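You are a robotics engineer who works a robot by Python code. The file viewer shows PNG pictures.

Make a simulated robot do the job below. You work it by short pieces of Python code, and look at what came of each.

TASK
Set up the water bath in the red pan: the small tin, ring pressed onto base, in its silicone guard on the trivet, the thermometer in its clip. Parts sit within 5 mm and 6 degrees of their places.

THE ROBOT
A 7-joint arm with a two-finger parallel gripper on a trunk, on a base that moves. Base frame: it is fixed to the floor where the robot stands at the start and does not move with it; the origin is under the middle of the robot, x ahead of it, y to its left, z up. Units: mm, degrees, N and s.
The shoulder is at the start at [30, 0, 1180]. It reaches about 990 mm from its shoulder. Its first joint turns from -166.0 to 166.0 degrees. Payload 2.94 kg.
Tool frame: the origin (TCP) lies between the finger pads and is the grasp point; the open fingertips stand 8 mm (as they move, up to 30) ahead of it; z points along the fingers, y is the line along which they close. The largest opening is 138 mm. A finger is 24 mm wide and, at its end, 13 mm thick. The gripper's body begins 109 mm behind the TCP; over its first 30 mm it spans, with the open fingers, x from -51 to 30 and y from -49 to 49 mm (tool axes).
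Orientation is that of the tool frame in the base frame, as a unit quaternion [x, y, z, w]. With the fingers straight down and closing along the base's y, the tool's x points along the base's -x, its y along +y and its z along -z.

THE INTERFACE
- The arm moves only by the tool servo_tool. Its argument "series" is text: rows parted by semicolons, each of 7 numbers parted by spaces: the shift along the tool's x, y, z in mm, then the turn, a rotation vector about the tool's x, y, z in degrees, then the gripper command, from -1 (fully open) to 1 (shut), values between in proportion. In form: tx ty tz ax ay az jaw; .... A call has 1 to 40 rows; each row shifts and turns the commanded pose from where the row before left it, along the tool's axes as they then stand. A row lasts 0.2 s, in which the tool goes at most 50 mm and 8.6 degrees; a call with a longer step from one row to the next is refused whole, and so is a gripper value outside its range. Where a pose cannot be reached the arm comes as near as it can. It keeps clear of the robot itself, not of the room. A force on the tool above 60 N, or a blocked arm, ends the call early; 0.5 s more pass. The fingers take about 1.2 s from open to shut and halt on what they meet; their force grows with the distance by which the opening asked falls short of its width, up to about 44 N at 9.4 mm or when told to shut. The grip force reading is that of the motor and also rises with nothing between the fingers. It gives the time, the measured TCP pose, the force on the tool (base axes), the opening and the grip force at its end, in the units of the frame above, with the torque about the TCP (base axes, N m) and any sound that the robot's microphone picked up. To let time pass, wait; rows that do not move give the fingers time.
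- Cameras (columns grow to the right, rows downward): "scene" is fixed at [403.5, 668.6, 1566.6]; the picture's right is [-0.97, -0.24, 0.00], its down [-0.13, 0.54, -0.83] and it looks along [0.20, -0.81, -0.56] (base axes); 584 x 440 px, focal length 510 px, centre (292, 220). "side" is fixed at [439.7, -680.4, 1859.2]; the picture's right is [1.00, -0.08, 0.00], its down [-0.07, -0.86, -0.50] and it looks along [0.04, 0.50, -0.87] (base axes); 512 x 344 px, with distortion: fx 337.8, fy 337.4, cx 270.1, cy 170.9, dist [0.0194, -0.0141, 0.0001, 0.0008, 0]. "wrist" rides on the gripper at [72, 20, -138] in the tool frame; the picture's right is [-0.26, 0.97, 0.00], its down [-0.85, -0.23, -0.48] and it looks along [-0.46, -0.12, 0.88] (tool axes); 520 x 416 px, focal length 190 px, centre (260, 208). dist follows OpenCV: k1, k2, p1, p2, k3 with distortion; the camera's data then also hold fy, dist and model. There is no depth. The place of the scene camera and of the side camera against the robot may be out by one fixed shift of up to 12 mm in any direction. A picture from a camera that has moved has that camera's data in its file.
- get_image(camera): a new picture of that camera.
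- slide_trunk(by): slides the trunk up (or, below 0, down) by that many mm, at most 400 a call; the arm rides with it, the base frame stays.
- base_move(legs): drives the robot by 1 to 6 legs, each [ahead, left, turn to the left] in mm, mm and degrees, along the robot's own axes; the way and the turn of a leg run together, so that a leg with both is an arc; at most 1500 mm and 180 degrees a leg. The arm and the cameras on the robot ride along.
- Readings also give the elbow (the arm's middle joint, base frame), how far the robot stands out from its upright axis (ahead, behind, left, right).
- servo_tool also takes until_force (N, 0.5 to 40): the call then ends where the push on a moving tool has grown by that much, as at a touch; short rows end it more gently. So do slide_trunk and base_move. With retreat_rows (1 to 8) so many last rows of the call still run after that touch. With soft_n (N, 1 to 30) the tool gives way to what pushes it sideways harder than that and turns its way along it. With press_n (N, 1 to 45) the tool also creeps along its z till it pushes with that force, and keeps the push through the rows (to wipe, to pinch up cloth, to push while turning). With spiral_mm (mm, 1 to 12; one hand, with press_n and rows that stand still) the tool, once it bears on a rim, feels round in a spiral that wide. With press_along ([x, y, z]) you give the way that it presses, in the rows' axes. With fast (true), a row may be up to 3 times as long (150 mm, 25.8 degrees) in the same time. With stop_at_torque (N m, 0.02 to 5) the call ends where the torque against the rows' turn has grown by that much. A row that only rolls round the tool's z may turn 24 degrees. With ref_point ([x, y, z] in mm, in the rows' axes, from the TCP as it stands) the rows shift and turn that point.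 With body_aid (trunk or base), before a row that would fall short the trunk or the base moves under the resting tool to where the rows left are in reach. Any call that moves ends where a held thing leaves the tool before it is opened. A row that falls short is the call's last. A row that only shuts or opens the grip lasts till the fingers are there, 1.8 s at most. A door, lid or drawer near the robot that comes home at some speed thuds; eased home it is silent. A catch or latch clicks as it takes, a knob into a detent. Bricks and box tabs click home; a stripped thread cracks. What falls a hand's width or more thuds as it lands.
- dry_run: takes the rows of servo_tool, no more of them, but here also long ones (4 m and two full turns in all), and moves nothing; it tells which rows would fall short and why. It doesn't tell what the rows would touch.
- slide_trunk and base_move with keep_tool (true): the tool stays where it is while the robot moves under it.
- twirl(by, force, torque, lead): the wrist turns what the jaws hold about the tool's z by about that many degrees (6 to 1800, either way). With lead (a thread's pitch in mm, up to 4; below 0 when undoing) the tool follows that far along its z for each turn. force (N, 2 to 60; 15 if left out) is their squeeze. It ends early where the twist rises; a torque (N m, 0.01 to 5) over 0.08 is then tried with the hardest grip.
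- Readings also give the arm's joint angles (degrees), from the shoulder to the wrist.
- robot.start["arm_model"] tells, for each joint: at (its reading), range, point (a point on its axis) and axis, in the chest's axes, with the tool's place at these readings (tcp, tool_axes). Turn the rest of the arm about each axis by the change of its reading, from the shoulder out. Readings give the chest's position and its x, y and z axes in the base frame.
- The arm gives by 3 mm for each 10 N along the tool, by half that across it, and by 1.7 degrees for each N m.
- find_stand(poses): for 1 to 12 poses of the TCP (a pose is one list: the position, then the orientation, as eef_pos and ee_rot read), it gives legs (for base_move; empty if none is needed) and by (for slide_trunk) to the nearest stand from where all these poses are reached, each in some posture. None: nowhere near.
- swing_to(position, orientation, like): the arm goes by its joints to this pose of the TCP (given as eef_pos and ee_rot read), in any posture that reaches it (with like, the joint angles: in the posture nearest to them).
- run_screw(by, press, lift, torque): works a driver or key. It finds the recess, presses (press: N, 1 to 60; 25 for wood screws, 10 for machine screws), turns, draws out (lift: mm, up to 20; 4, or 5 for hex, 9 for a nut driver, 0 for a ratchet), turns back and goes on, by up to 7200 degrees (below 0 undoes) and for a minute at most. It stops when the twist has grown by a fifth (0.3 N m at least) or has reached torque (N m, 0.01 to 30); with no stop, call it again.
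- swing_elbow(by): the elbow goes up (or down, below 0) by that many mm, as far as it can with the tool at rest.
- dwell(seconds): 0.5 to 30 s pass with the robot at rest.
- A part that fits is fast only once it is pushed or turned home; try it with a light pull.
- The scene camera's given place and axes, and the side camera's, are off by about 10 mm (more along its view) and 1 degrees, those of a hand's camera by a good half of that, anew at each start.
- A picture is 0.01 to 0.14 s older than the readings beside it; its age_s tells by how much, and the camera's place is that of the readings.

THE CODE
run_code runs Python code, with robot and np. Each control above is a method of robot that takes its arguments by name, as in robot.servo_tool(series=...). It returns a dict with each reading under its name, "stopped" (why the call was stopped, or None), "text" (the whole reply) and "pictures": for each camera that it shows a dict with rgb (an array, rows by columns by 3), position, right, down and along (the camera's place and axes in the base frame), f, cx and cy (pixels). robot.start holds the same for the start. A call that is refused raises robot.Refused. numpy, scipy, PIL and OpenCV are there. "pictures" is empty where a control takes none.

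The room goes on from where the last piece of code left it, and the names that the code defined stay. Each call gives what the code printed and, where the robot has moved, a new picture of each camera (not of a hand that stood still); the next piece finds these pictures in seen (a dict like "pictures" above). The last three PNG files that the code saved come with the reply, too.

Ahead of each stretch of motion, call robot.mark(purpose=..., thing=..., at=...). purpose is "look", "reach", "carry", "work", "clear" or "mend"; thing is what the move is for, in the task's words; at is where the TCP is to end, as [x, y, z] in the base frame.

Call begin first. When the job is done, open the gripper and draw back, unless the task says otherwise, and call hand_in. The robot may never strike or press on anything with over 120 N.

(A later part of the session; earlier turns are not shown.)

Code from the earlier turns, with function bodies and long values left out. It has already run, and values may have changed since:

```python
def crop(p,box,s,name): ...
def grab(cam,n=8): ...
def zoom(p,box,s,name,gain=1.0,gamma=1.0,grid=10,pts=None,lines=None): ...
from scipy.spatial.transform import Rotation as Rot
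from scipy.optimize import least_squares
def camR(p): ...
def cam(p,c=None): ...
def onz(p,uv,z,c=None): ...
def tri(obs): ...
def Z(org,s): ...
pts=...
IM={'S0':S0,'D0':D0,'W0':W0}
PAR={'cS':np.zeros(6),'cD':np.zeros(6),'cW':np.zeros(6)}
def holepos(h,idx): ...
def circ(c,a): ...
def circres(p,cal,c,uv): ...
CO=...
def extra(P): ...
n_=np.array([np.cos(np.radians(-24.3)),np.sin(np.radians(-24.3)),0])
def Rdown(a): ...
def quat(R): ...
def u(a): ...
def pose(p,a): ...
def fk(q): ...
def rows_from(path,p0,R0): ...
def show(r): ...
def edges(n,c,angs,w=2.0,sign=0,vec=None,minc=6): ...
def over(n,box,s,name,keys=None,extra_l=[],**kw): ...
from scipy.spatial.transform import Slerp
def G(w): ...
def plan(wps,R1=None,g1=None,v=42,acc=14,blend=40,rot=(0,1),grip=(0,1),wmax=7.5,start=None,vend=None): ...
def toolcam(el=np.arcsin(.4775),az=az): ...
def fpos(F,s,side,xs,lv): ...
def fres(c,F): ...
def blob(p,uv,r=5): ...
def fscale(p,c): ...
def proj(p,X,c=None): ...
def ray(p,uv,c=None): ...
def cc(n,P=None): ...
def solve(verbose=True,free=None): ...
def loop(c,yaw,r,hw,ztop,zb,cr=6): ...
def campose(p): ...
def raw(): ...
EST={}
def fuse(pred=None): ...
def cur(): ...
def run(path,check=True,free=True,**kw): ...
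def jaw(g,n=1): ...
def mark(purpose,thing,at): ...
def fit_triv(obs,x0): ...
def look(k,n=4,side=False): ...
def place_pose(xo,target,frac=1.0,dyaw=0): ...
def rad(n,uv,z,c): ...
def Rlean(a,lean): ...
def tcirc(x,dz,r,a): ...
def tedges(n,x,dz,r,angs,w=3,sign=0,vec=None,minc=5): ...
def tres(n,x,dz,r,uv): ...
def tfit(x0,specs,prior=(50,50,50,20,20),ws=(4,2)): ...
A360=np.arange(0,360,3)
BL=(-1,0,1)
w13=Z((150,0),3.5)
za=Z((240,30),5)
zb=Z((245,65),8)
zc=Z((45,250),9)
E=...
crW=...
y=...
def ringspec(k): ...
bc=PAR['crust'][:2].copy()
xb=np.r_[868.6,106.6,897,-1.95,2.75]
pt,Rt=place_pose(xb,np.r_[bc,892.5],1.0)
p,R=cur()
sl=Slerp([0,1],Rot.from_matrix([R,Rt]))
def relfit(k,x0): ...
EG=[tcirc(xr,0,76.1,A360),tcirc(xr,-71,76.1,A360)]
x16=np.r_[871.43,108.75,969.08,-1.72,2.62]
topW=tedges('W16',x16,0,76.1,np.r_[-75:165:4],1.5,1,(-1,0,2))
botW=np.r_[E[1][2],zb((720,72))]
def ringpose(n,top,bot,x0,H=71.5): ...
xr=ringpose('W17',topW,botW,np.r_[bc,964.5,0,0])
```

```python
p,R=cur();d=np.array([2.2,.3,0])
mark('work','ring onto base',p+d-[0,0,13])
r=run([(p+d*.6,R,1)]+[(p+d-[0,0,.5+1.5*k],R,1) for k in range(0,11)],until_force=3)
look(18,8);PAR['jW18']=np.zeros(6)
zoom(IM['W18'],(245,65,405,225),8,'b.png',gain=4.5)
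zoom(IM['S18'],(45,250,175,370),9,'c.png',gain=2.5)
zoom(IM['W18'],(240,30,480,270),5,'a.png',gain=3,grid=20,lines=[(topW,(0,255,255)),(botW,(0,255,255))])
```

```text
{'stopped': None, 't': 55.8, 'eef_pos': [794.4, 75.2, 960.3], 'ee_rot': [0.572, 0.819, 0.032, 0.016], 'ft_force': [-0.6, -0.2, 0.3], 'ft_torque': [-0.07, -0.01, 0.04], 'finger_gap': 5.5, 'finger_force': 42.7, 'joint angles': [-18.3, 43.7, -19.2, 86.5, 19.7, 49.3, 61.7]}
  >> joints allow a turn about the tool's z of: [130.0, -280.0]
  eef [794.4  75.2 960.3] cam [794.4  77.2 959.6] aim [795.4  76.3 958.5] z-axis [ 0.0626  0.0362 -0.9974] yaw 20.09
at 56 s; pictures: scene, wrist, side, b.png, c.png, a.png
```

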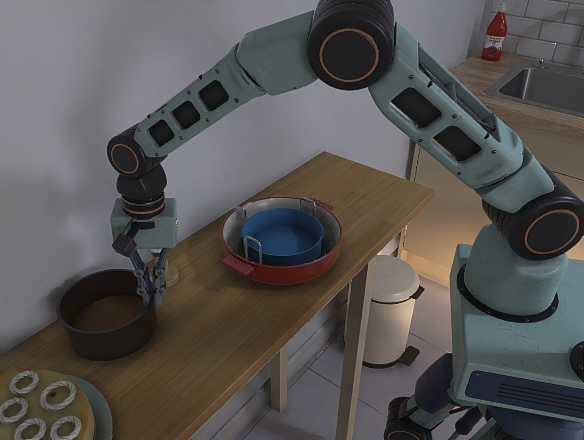

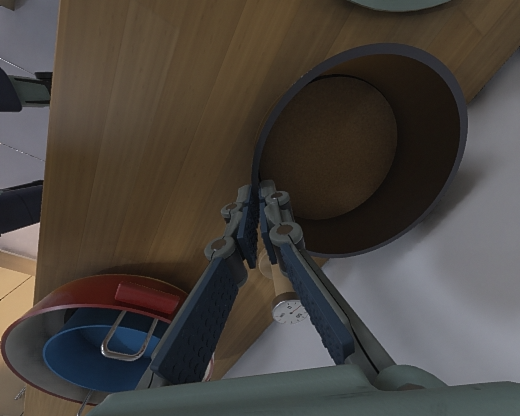

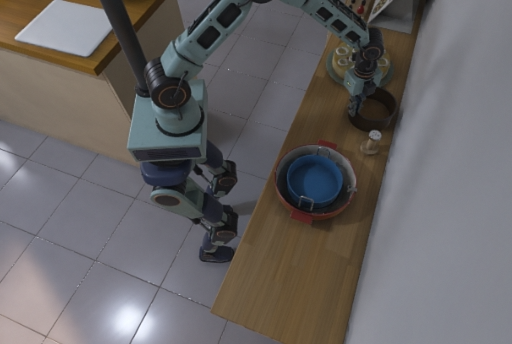

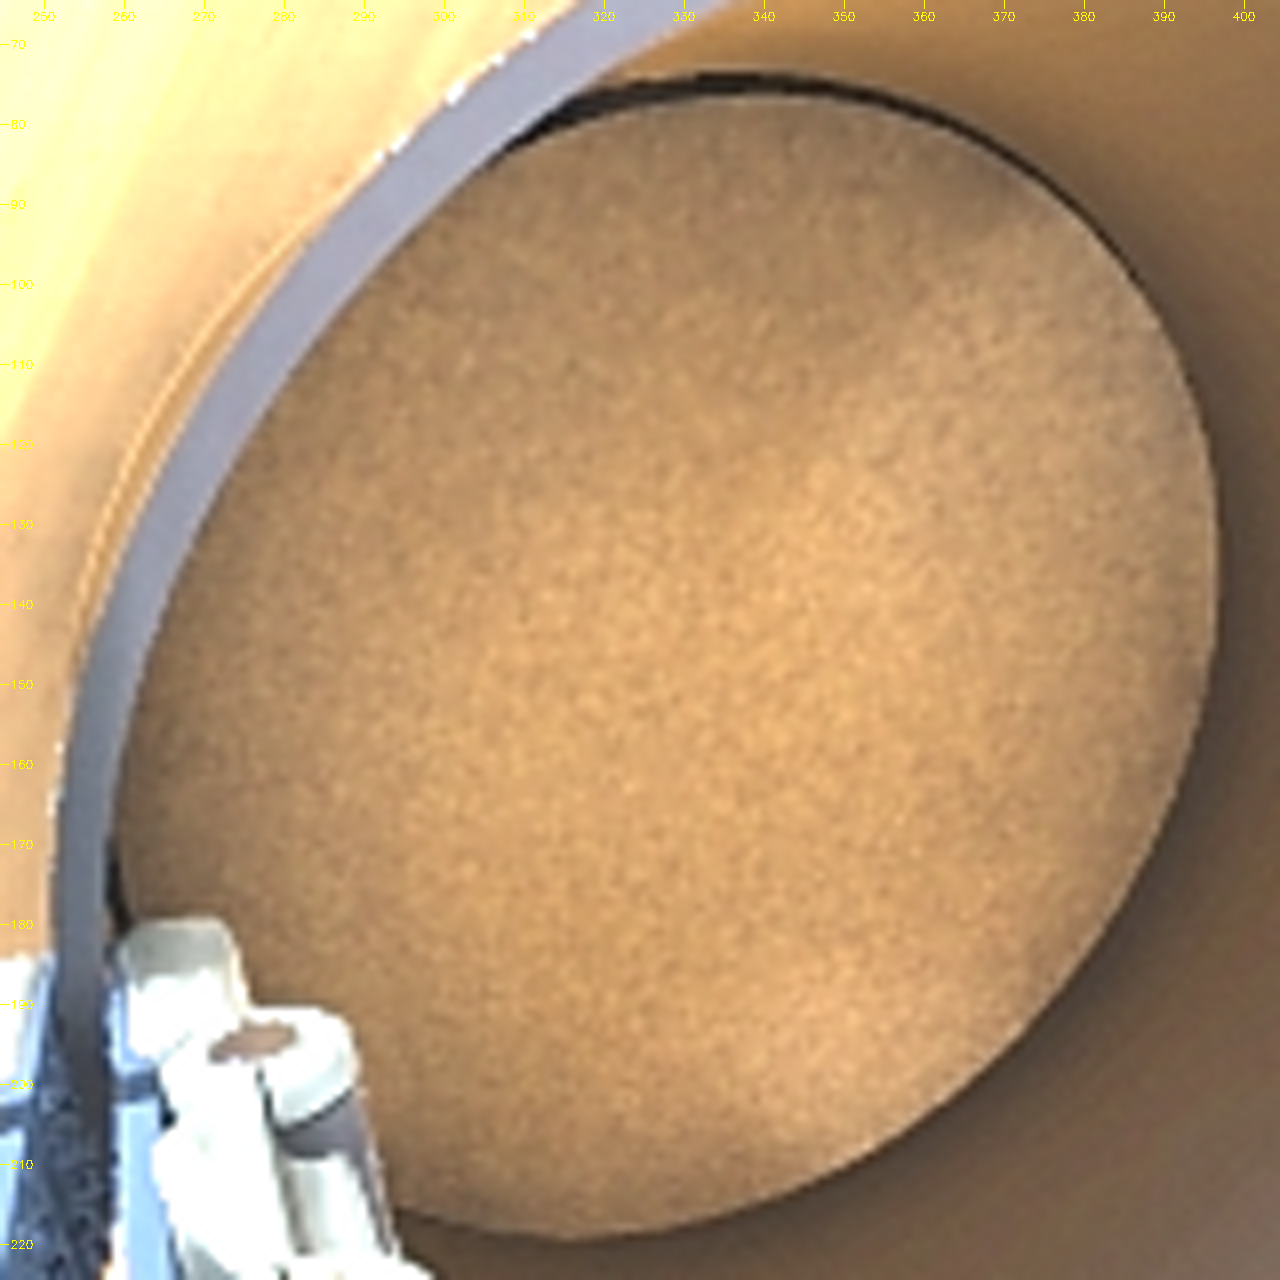

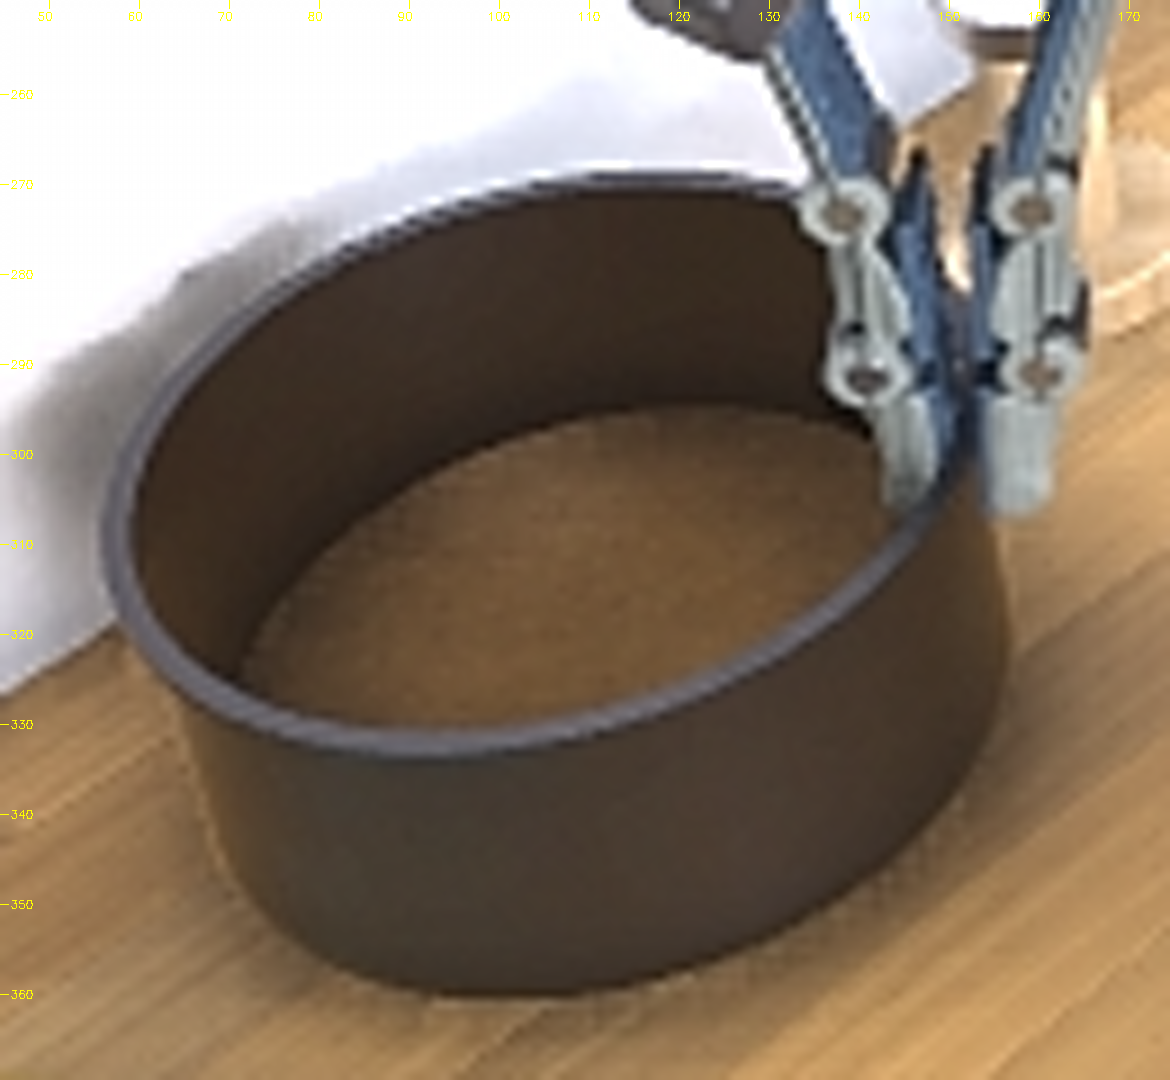

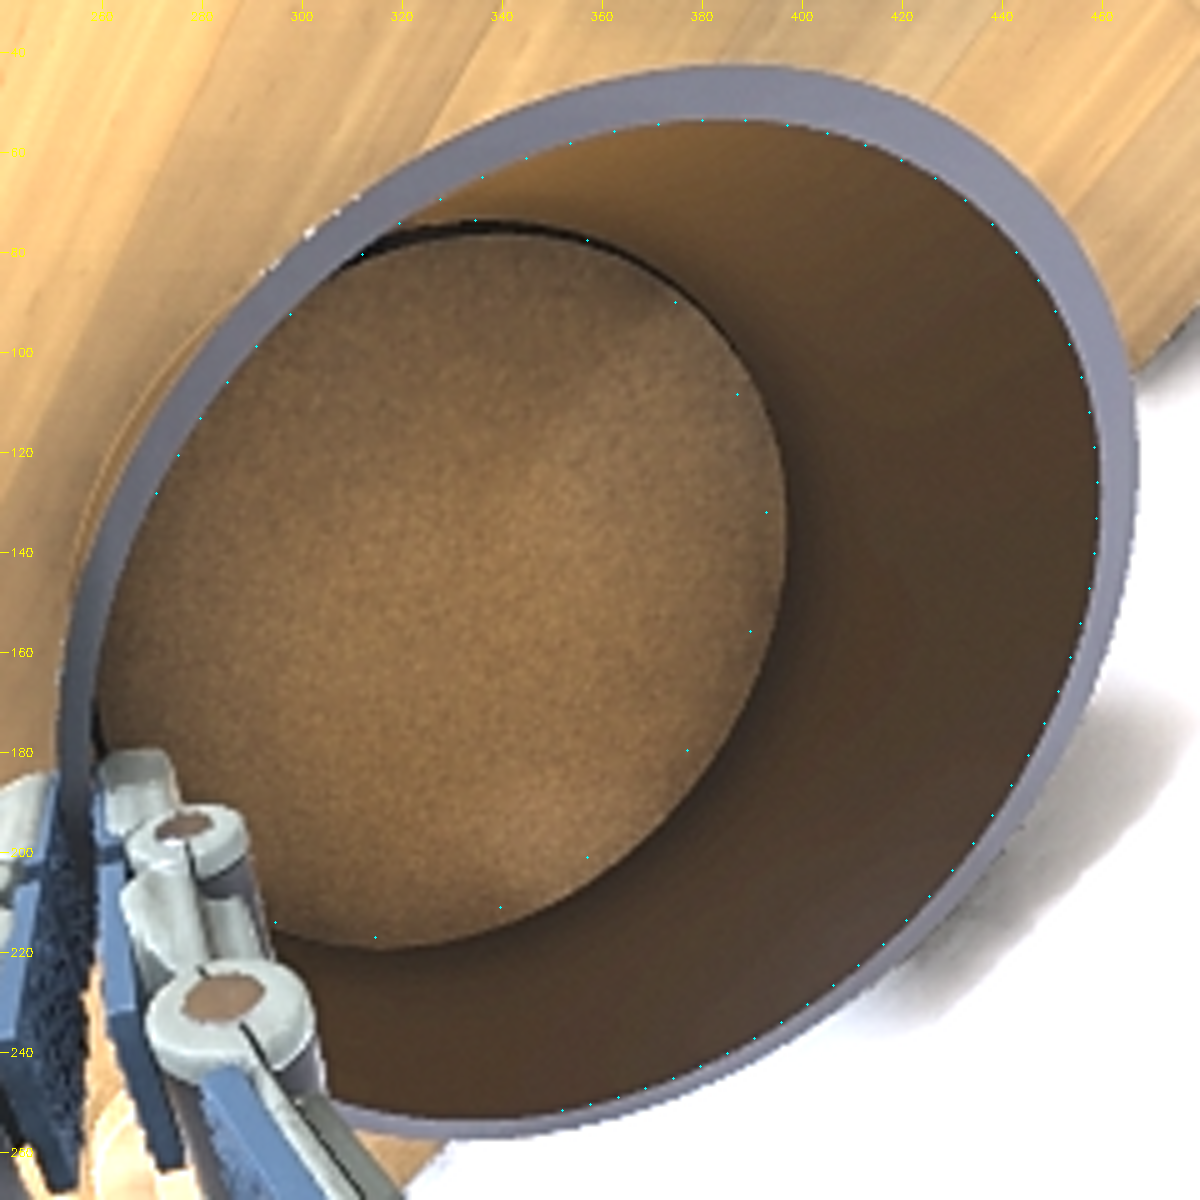

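```python
p,R=cur()
mark('work','ring onto base',p)
r=run([(p,R,1)]*8,check=False,free=False,press_n=22,press_along=[float(v) for v in R.T@[0,0,-1]])
print(r['text'])
look(19,8);PAR['jW19']=np.zeros(6)
zoom(IM['S19'],(45,250,175,370),9,'c.png',gain=2.5)
zoom(IM['W19'],(200,30,480,290),4.5,'a.png',gain=3,grid=20,lines=[(topW,(0,255,255)),(botW,(0,255,255))])
```

```text
{'stopped': None, 't': 57.6, 'eef_pos': [794.6, 76.1, 958.1], 'ee_rot': [0.572, 0.819, 0.033, 0.017], 'ft_force': [-3.7, 1.6, 21.2], 'ft_torque': [0.02, 0.08, -0.01], 'finger_gap': 5.5, 'finger_force': 42.5, 'joint angles': [-18.2, 44.2, -19.1, 86.1, 19.8, 49.2, 61.7]}
  >> mean force: [-3.4, 1.27, 17.65]
  >> joints allow a turn about the tool's z of: [130.0, -280.0]
  >> heard: snap
  eef [794.6  76.1 958.1] cam [795.6  76.1 959.1] aim None z-axis [ 0.0669  0.0352 -0.9971] yaw 20.07
t: 57.6
eef_pos: [794.6, 76.1, 958.1]
ee_rot: [0.572, 0.819, 0.033, 0.017]
ft_force: [-3.7, 1.6, 21.2]
mean force: [-3.4, 1.27, 17.65]
ft_torque: [0.02, 0.08, -0.01]
finger_gap: 5.5
finger_force: 42.5
joint angles: [-18.2, 44.2, -19.1, 86.1, 19.8, 49.2, 61.7]
elbow: [485.5, 86.6, 1415.6]
joints allow a turn about the tool's z of: [130.0, -280.0]
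trunk travel left (down, up): [-400.0, 54.0]
robot x, y, heading: [188.4, 12.6, -0.1]
stands out: [654.0, 283.0, 283.0, 283.0]
chest position: [185.7, 15.0, 1178.9]
chest axes: [[1.0, -0.0017, 0.0025], [0.0017, 1.0, 0.0], [-0.0025, 0.0, 1.0]]
heard: snap
at 58 s; pictures: scene, wrist, side, c.png, a.png
```

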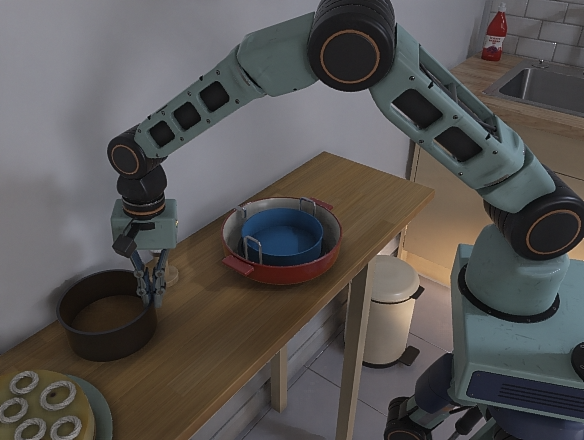

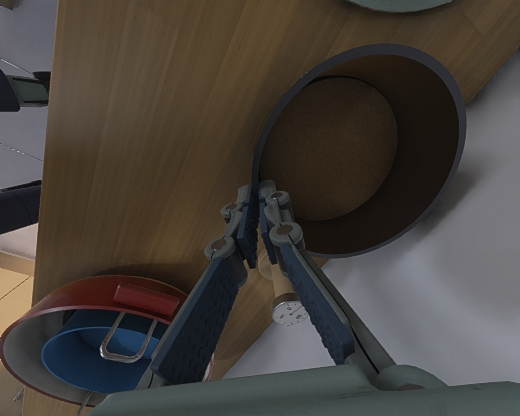

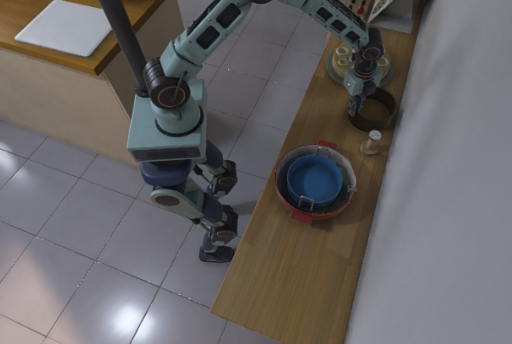

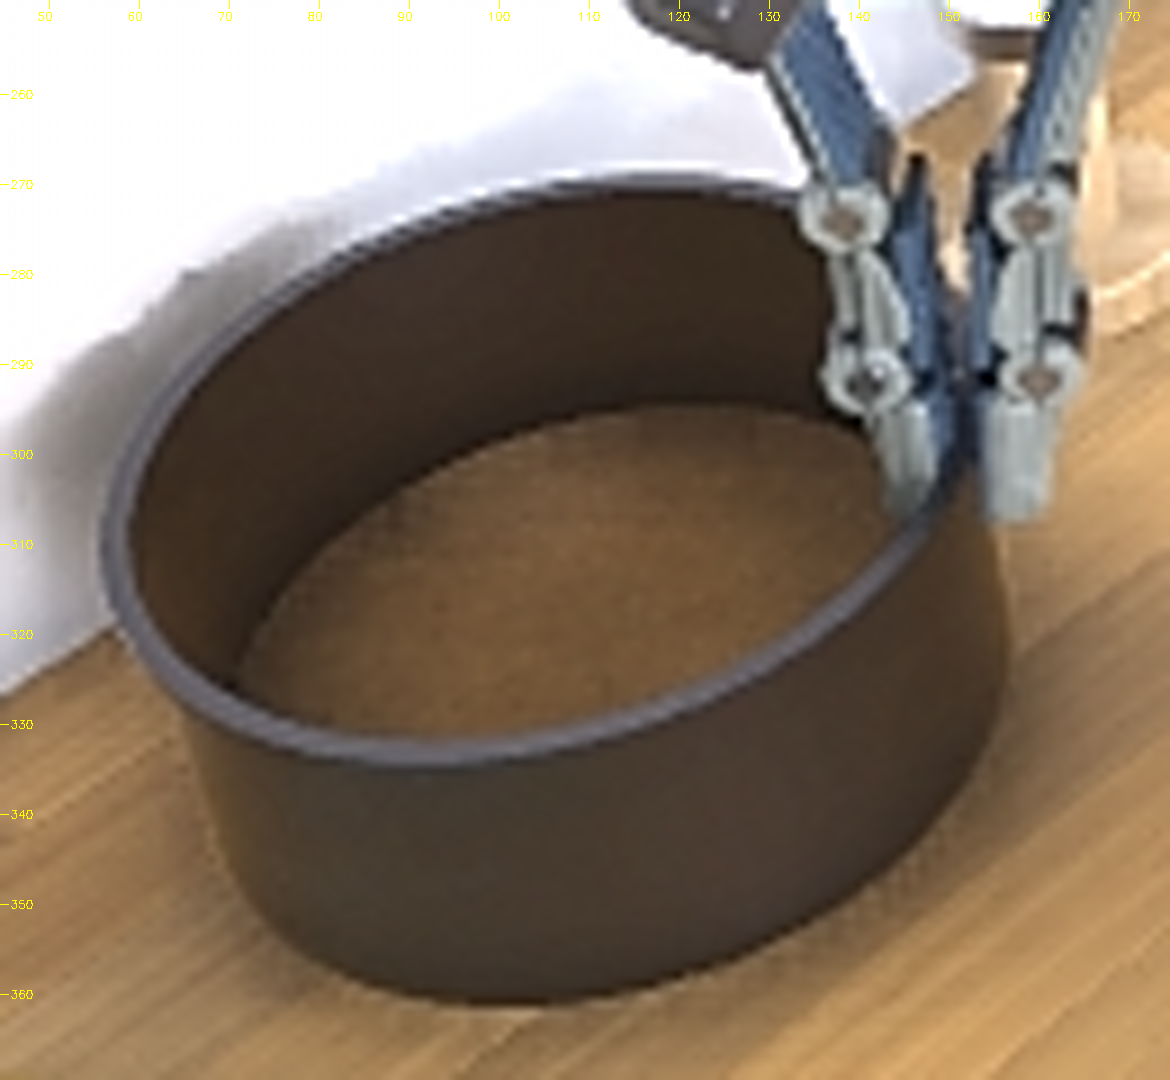

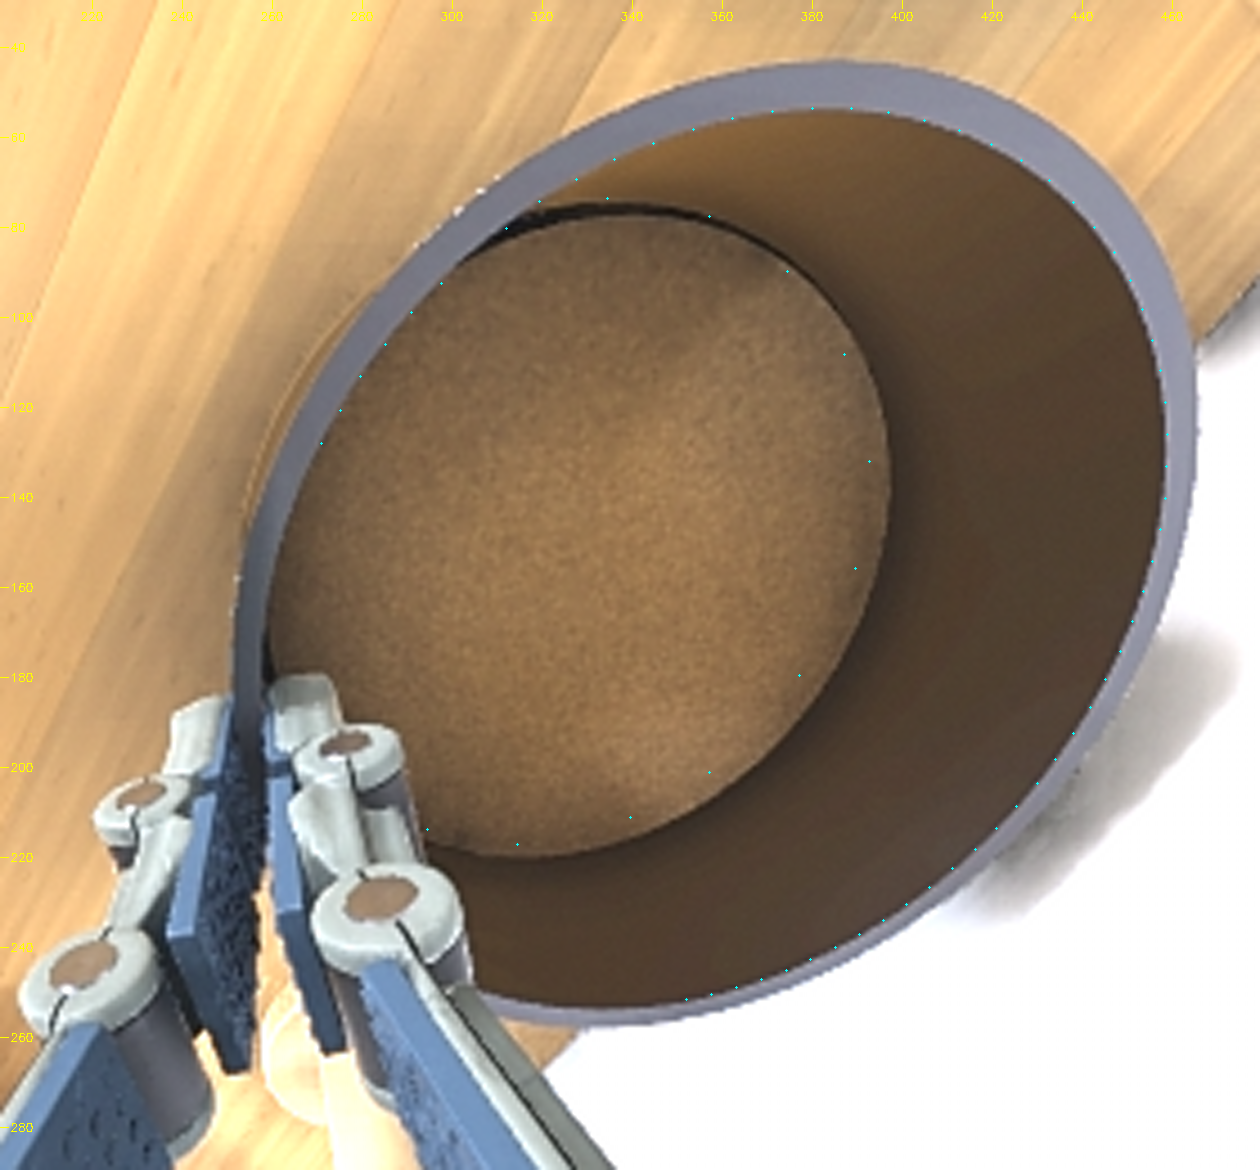

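```python
p,R=cur()
mark('work','small tin (check pull)',p+[0,0,28])
r=run([(p+[0,0,z],R,1) for z in (3,6,9,13,18,24,30,34,35)],free=False)
look(20,8);PAR['jW20']=np.zeros(6)
zoom(IM['S20'],(40,240,175,370),9,'c.png',gain=2.5)
zoom(IM['W20'],(200,30,480,290),4.5,'a.png',gain=3,grid=20,lines=[(topW,(0,255,255)),(botW,(0,255,255))])
```

```text
{'stopped': None, 't': 59.8, 'eef_pos': [794.5, 75.9, 983.1], 'ee_rot': [0.572, 0.819, 0.027, 0.013], 'ft_force': [-0.3, -0.4, -3.3], 'ft_torque': [-0.06, 0.24, -0.01], 'finger_gap': 5.5, 'finger_force': 43.0, 'joint angles': [-18.6, 42.4, -19.9, 84.6, 18.6, 53.1, 62.7]}
  >> joints allow a turn about the tool's z of: [130.0, -280.0]
  eef [794.5  75.9 983.1] cam [796.6  76.3 982.9] aim None z-axis [ 0.0522  0.0307 -0.9982] yaw 20.06
at 60 s; pictures: scene, wrist, side, c.png, a.png
```

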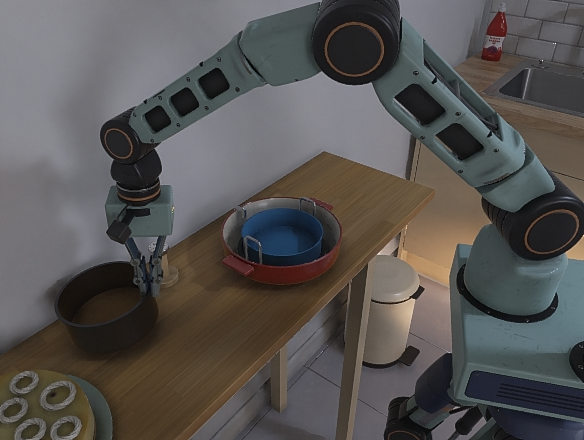

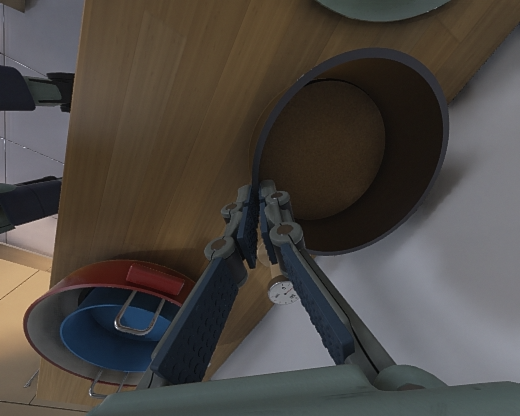

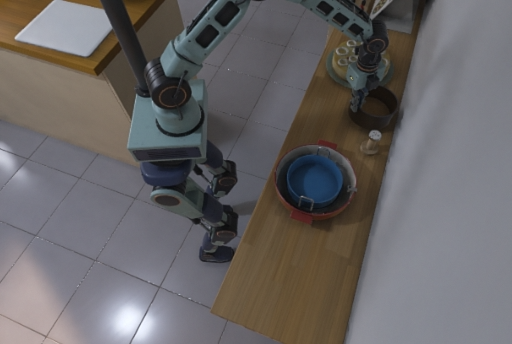

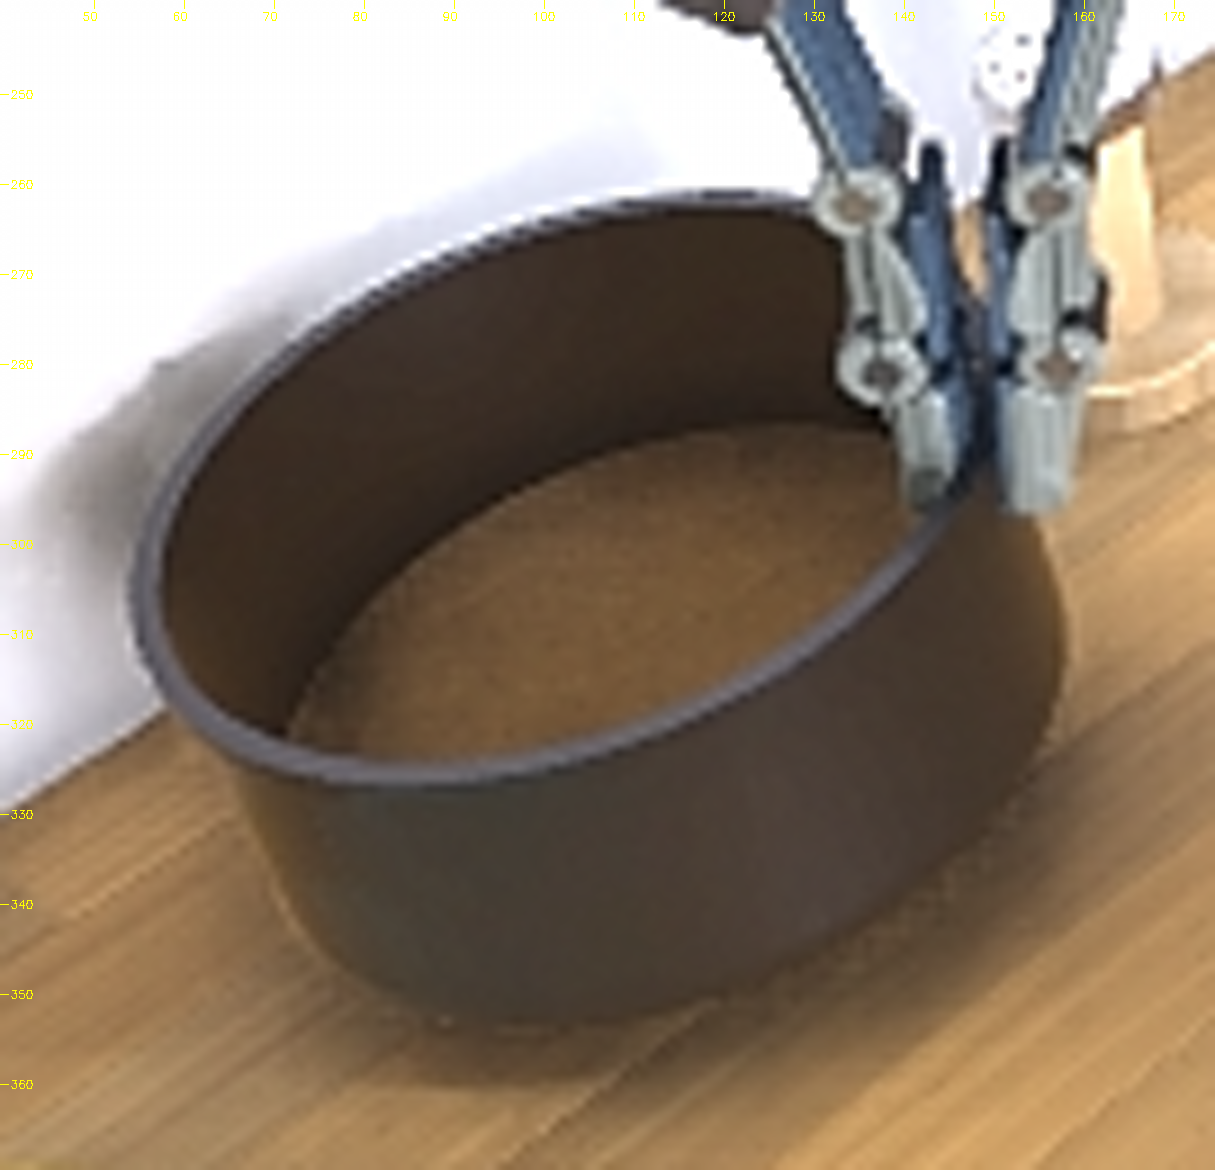

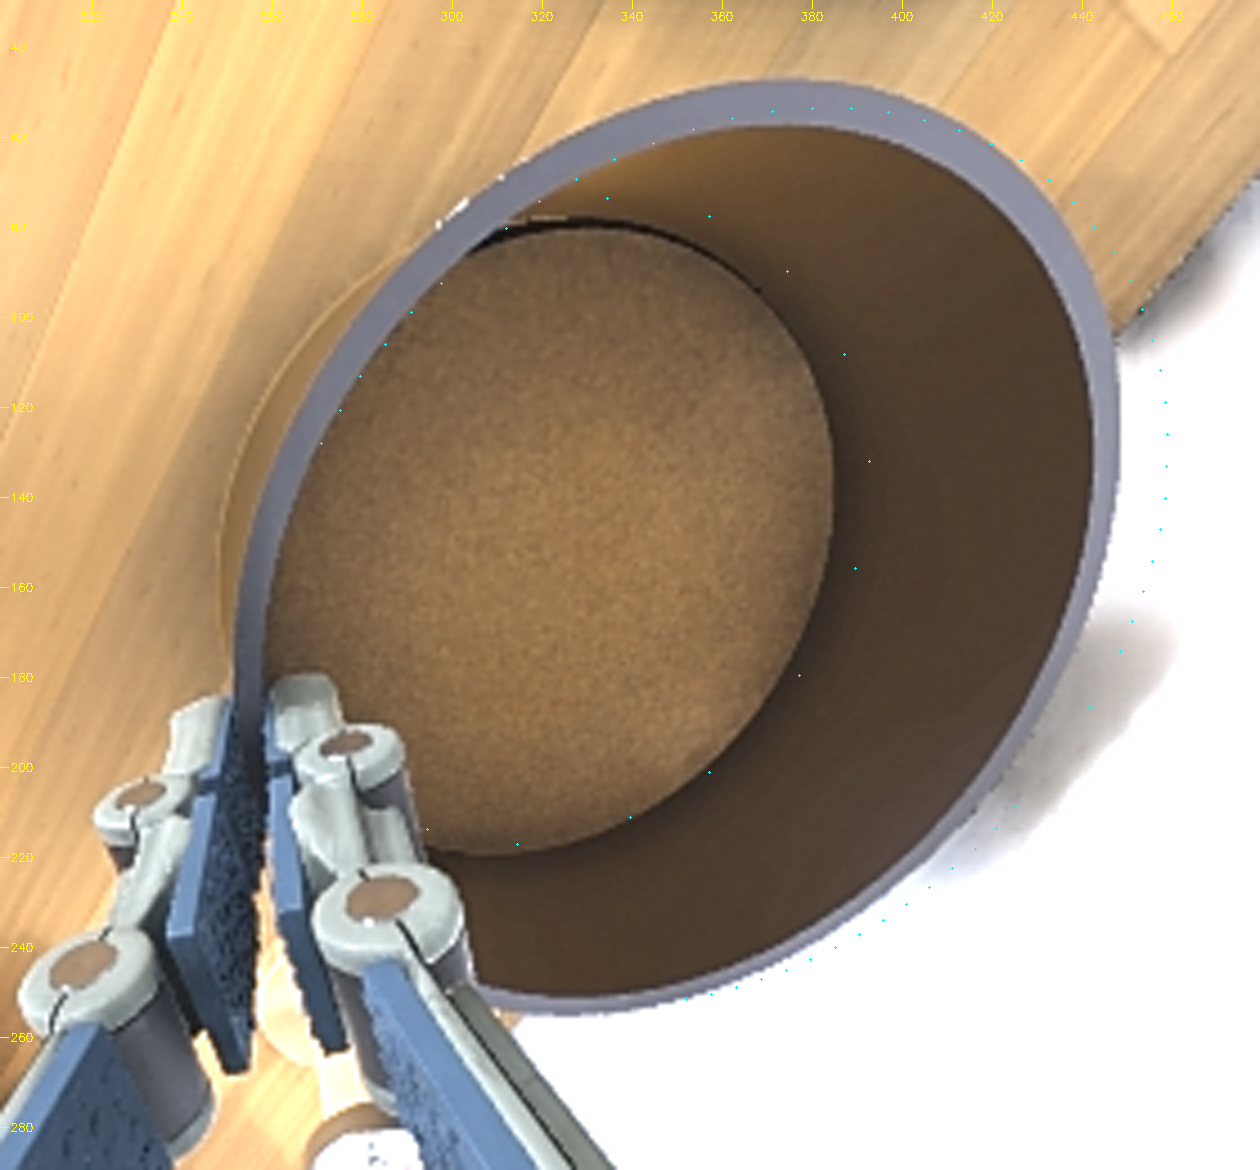

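```python
zd=Z((200,30),4.5)
top20=zd((800,125),(930,160),(1040,270),(1094,450),(1050,660),(920,840),(750,958),(570,997),(620,168),(500,230),(400,330),(320,460),(275,580),(266,660))
cr20=zd((480,250),(590,228),(700,253),(790,340),(834,490),(805,650),(710,770),(600,835),(490,855),(435,849))
def tinpose(n,top,cr,x0,dz=-59.8):
    s=least_squares(lambda y:np.r_[tres(n,y,0,76.1,top)/.5,tres(n,y,dz,73.2,cr)/.4],x0,loss='soft_l1');y=s.x
    print(y.round(2),np.sqrt(np.mean(s.fun**2)).round(2),len(top),len(cr),'bottom',tcirc(y,-71,0,0).round(2));return y
def tinedges(n,x,w=2): return tedges(n,x,0,76.1,np.r_[-75:165:4],w,1,(-1,0,2)),tedges(n,x,-59.8,73.2,np.r_[-110:100:4],w,-1,None,minc=3)
# reference on the table (known level)
x19=np.r_[bc,949.5,0,0]
for w in(3,2,1.5): x19=tinpose('W19',np.r_[topW] if w==3 else tinedges('W19',x19,w)[0],tinedges('W19',x19,w)[1],x19)
xt=tinpose('W20',top20,cr20,np.r_[bc,968,-2,5])
top20,cr20=tinedges('W20',xt,1.5);xt=tinpose('W20',top20,cr20,xt)
```

```text
[871.41 103.87 948.    -0.73  -0.42] 0.68 58 43 bottom [[871.93 102.96 877.  ]]
[870.75 103.53 948.17  -0.6   -0.68] 0.46 60 53 bottom [[871.59 102.78 877.18]]
[870.72 103.52 948.18  -0.59  -0.69] 0.46 60 52 bottom [[871.57 102.79 877.19]]
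[871.71 103.   964.96  -2.24   4.63] 1.6 14 10 bottom [[865.98 100.23 894.25]]
[871.52 103.61 964.45  -2.36   4.53] 0.51 60 51 bottom [[865.92 100.69 893.74]]
at 60 s; pictures: none, as the robot has not moved
```

```python
EST['R']=Rot.from_rotvec(np.radians([.22,-.55,0])).as_matrix()@EST['R']   # commanded orientation = measured without the sag
gc=np.array([622.2,-177.0])
xb=np.r_[865.6,101.5,894.5,-2.05,4.9]
pt,Rt=place_pose(xb,np.r_[gc,984],1.0)
p,R=cur()
mark('carry','small tin',pt-[0,0,88])
run(plan([p+[0,0,108]-15*n_,pt+[0,0,26],pt],Rt,v=28,acc=5,blend=[40,23],rot=(0,.3)))
look(21,8,side=True);PAR['jW21']=np.zeros(6)
PAR['g2']=np.r_[gc,941.6,85.2]
over('W21',(150,0,520,340),3.5,'a.png',keys=['panin','g2'],gain=2.2,grid=20)
over('S21',(200,130,380,300),6,'b.png',keys=['panin','g2'],gain=1.8)
```

```text
{'stopped': None, 't': 64.7, 'eef_pos': [545.0, -205.2, 1066.6], 'ee_rot': [0.571, 0.817, 0.068, 0.039], 'ft_force': [-0.2, 0.5, -3.8], 'ft_torque': [-0.08, 0.24, -0.03], 'finger_gap': 5.5, 'finger_force': 43.1, 'joint angles': [7.6, 9.3, -34.3, 121.8, 18.1, 48.4, 16.5]}
  >> joints allow a turn about the tool's z of: [200.0, -190.0]
  eef [ 545.  -205.2 1066.6] cam [ 545.4 -204.1 1065.8] aim [ 544.9 -205.4 1065.2] z-axis [ 0.1404  0.0686 -0.9877] yaw 20.02
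at 65 s; pictures: scene, wrist, side, a.png, b.png
```

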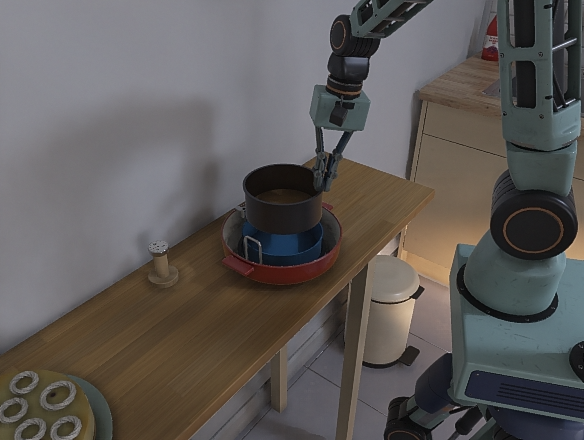

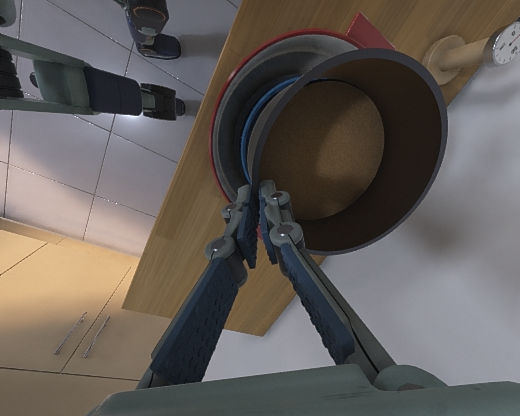

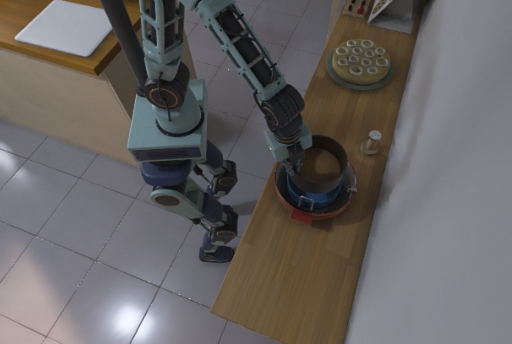

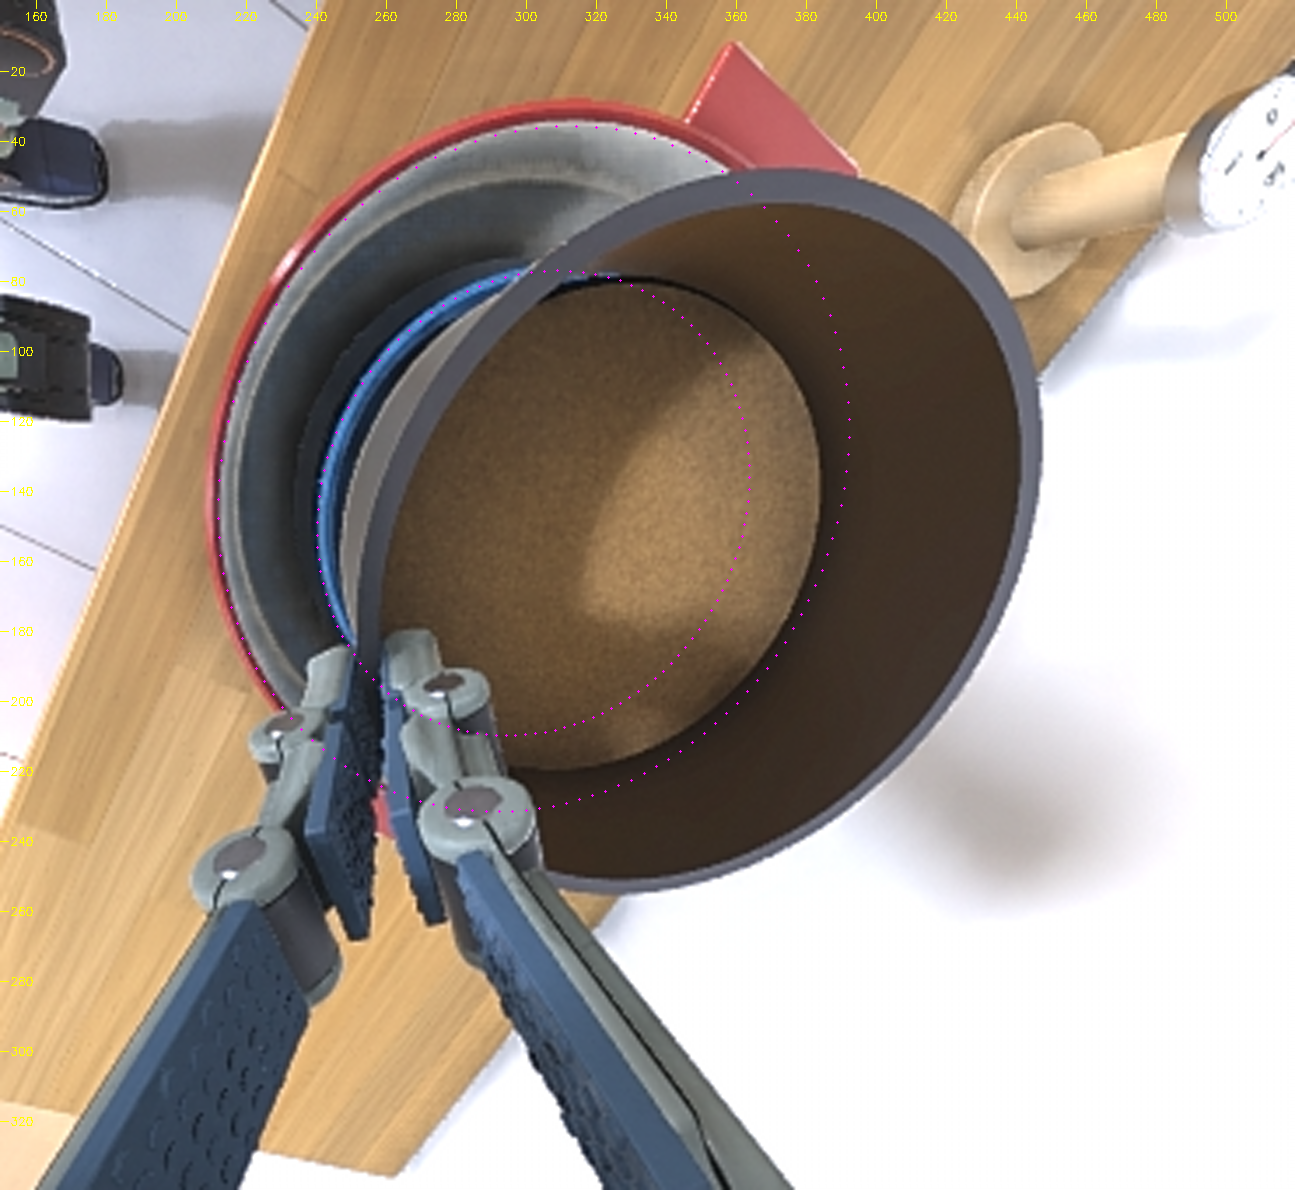

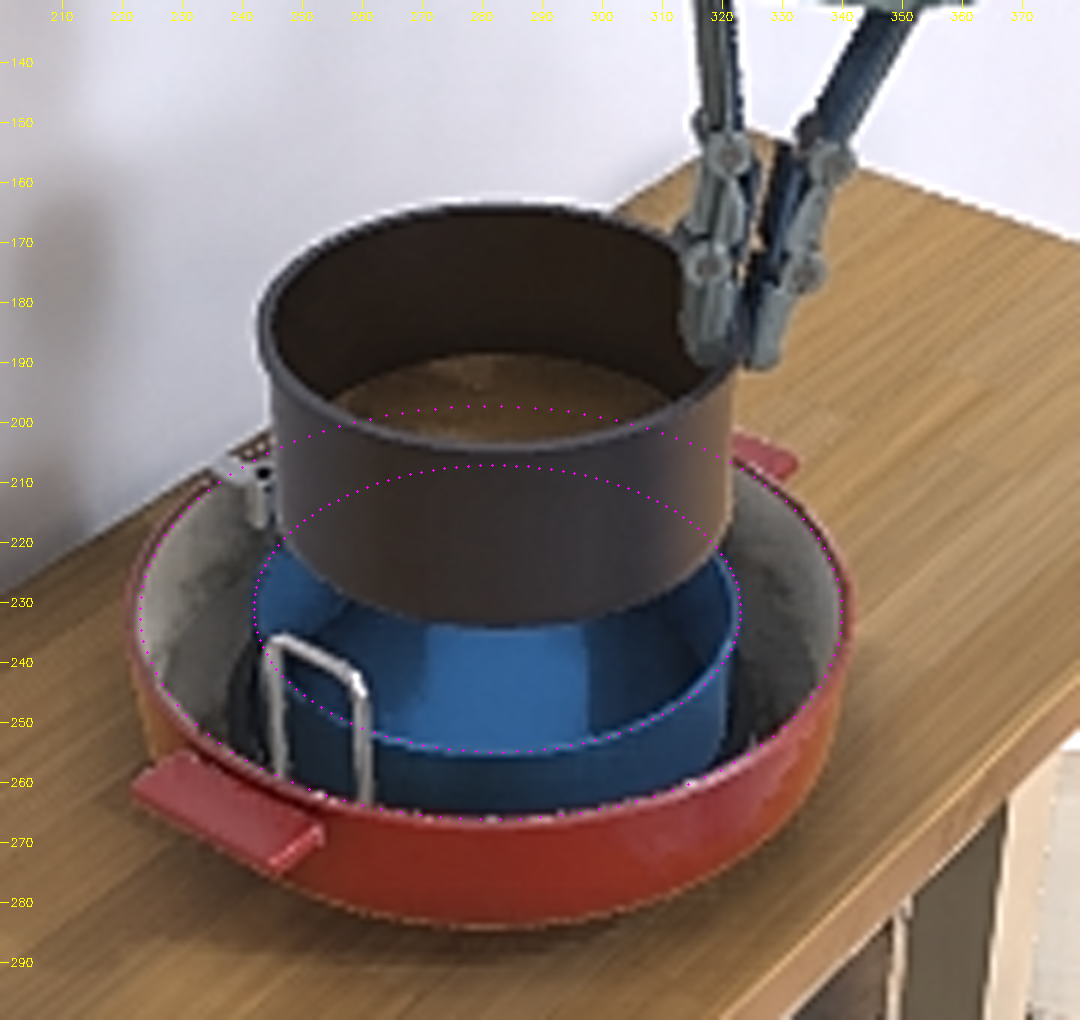

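```python
CO['panin'].append(('W21',edges('W21',PAR['panin'],np.r_[80:205:4],3.5,-1,(-.5,1,1))))
pts['pb'].append(('W21',w13((733,38))))
solve(['jW21'],free=['jW21'])
x=tinpose('W21',top20,cr20,np.r_[gc,1055,0,0])
for w in (2.5,1.5): tp,cr=tinedges('W21',x,w);x=tinpose('W21',tp,cr,x)
xs=tfit(x,[('S21',0,76.1,np.r_[-130:150:5],1,(0,0,1)),('S21',-71,77.5,np.r_[30:170:5],1,BL),('D21',0,76.1,np.r_[-110:80:6],1,(-.5,0,1)),('D21',-71,77.5,np.r_[-160:-50:6],1,BL)])
xg2=tfit(np.r_[gc,941.6,0,0],[('W21',0,85.2,np.r_[108:195:3],-1,BL),('S21',0,85.2,np.r_[-200:-140:4,-20:15:4],-1,BL)],prior=(5,5,.3,.1,.1))
EG=[tcirc(x,0,76.1,A360),tcirc(x,-71,77.5,A360)]
over('S21',(200,130,380,300),6,'b.png',keys=['g2'],extra_l=EG,gain=1.8)
over('D21',(265,115,365,228),9,'c.png',keys=['g2'],extra_l=EG,gain=2)
```

```text
rms 0.7288873348228495 cost 413.88194972461247
jW21 [-0.52  0.81  0.75 -0.04 -0.02 -0.01] +- [0.4 0.6 0.6 0.1 0.1 0.1]
[ 621.16 -177.38 1054.67   -0.18   -0.48] 0.51 60 51 bottom [[ 621.76 -177.6   983.67]]
[ 621.1  -177.45 1054.28   -0.26   -0.14] 0.54 50 51 bottom [[ 621.27 -177.77  983.28]]
[ 621.18 -177.39 1054.12   -0.28   -0.16] 0.57 58 51 bottom [[ 621.39 -177.73  983.12]]
fit [ 622.68 -177.04 1057.35   -0.01   -0.53] +- [0.31 0.32 0.24 0.15 0.23] [('S21', 54, -0.04, 0.46), ('S21', 21, -0.02, 0.47), ('D21', 7, -0.74, 1.05), ('D21', 11, 0.03, 0.16)]
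fit [ 621.51 -176.58  941.56   -0.     -0.07] +- [0.12 0.16 0.28 0.1  0.13] [('W21', 29, 0.02, 0.08), ('S21', 19, -0.19, 0.41)]
at 65 s; pictures: b.png, c.png
```

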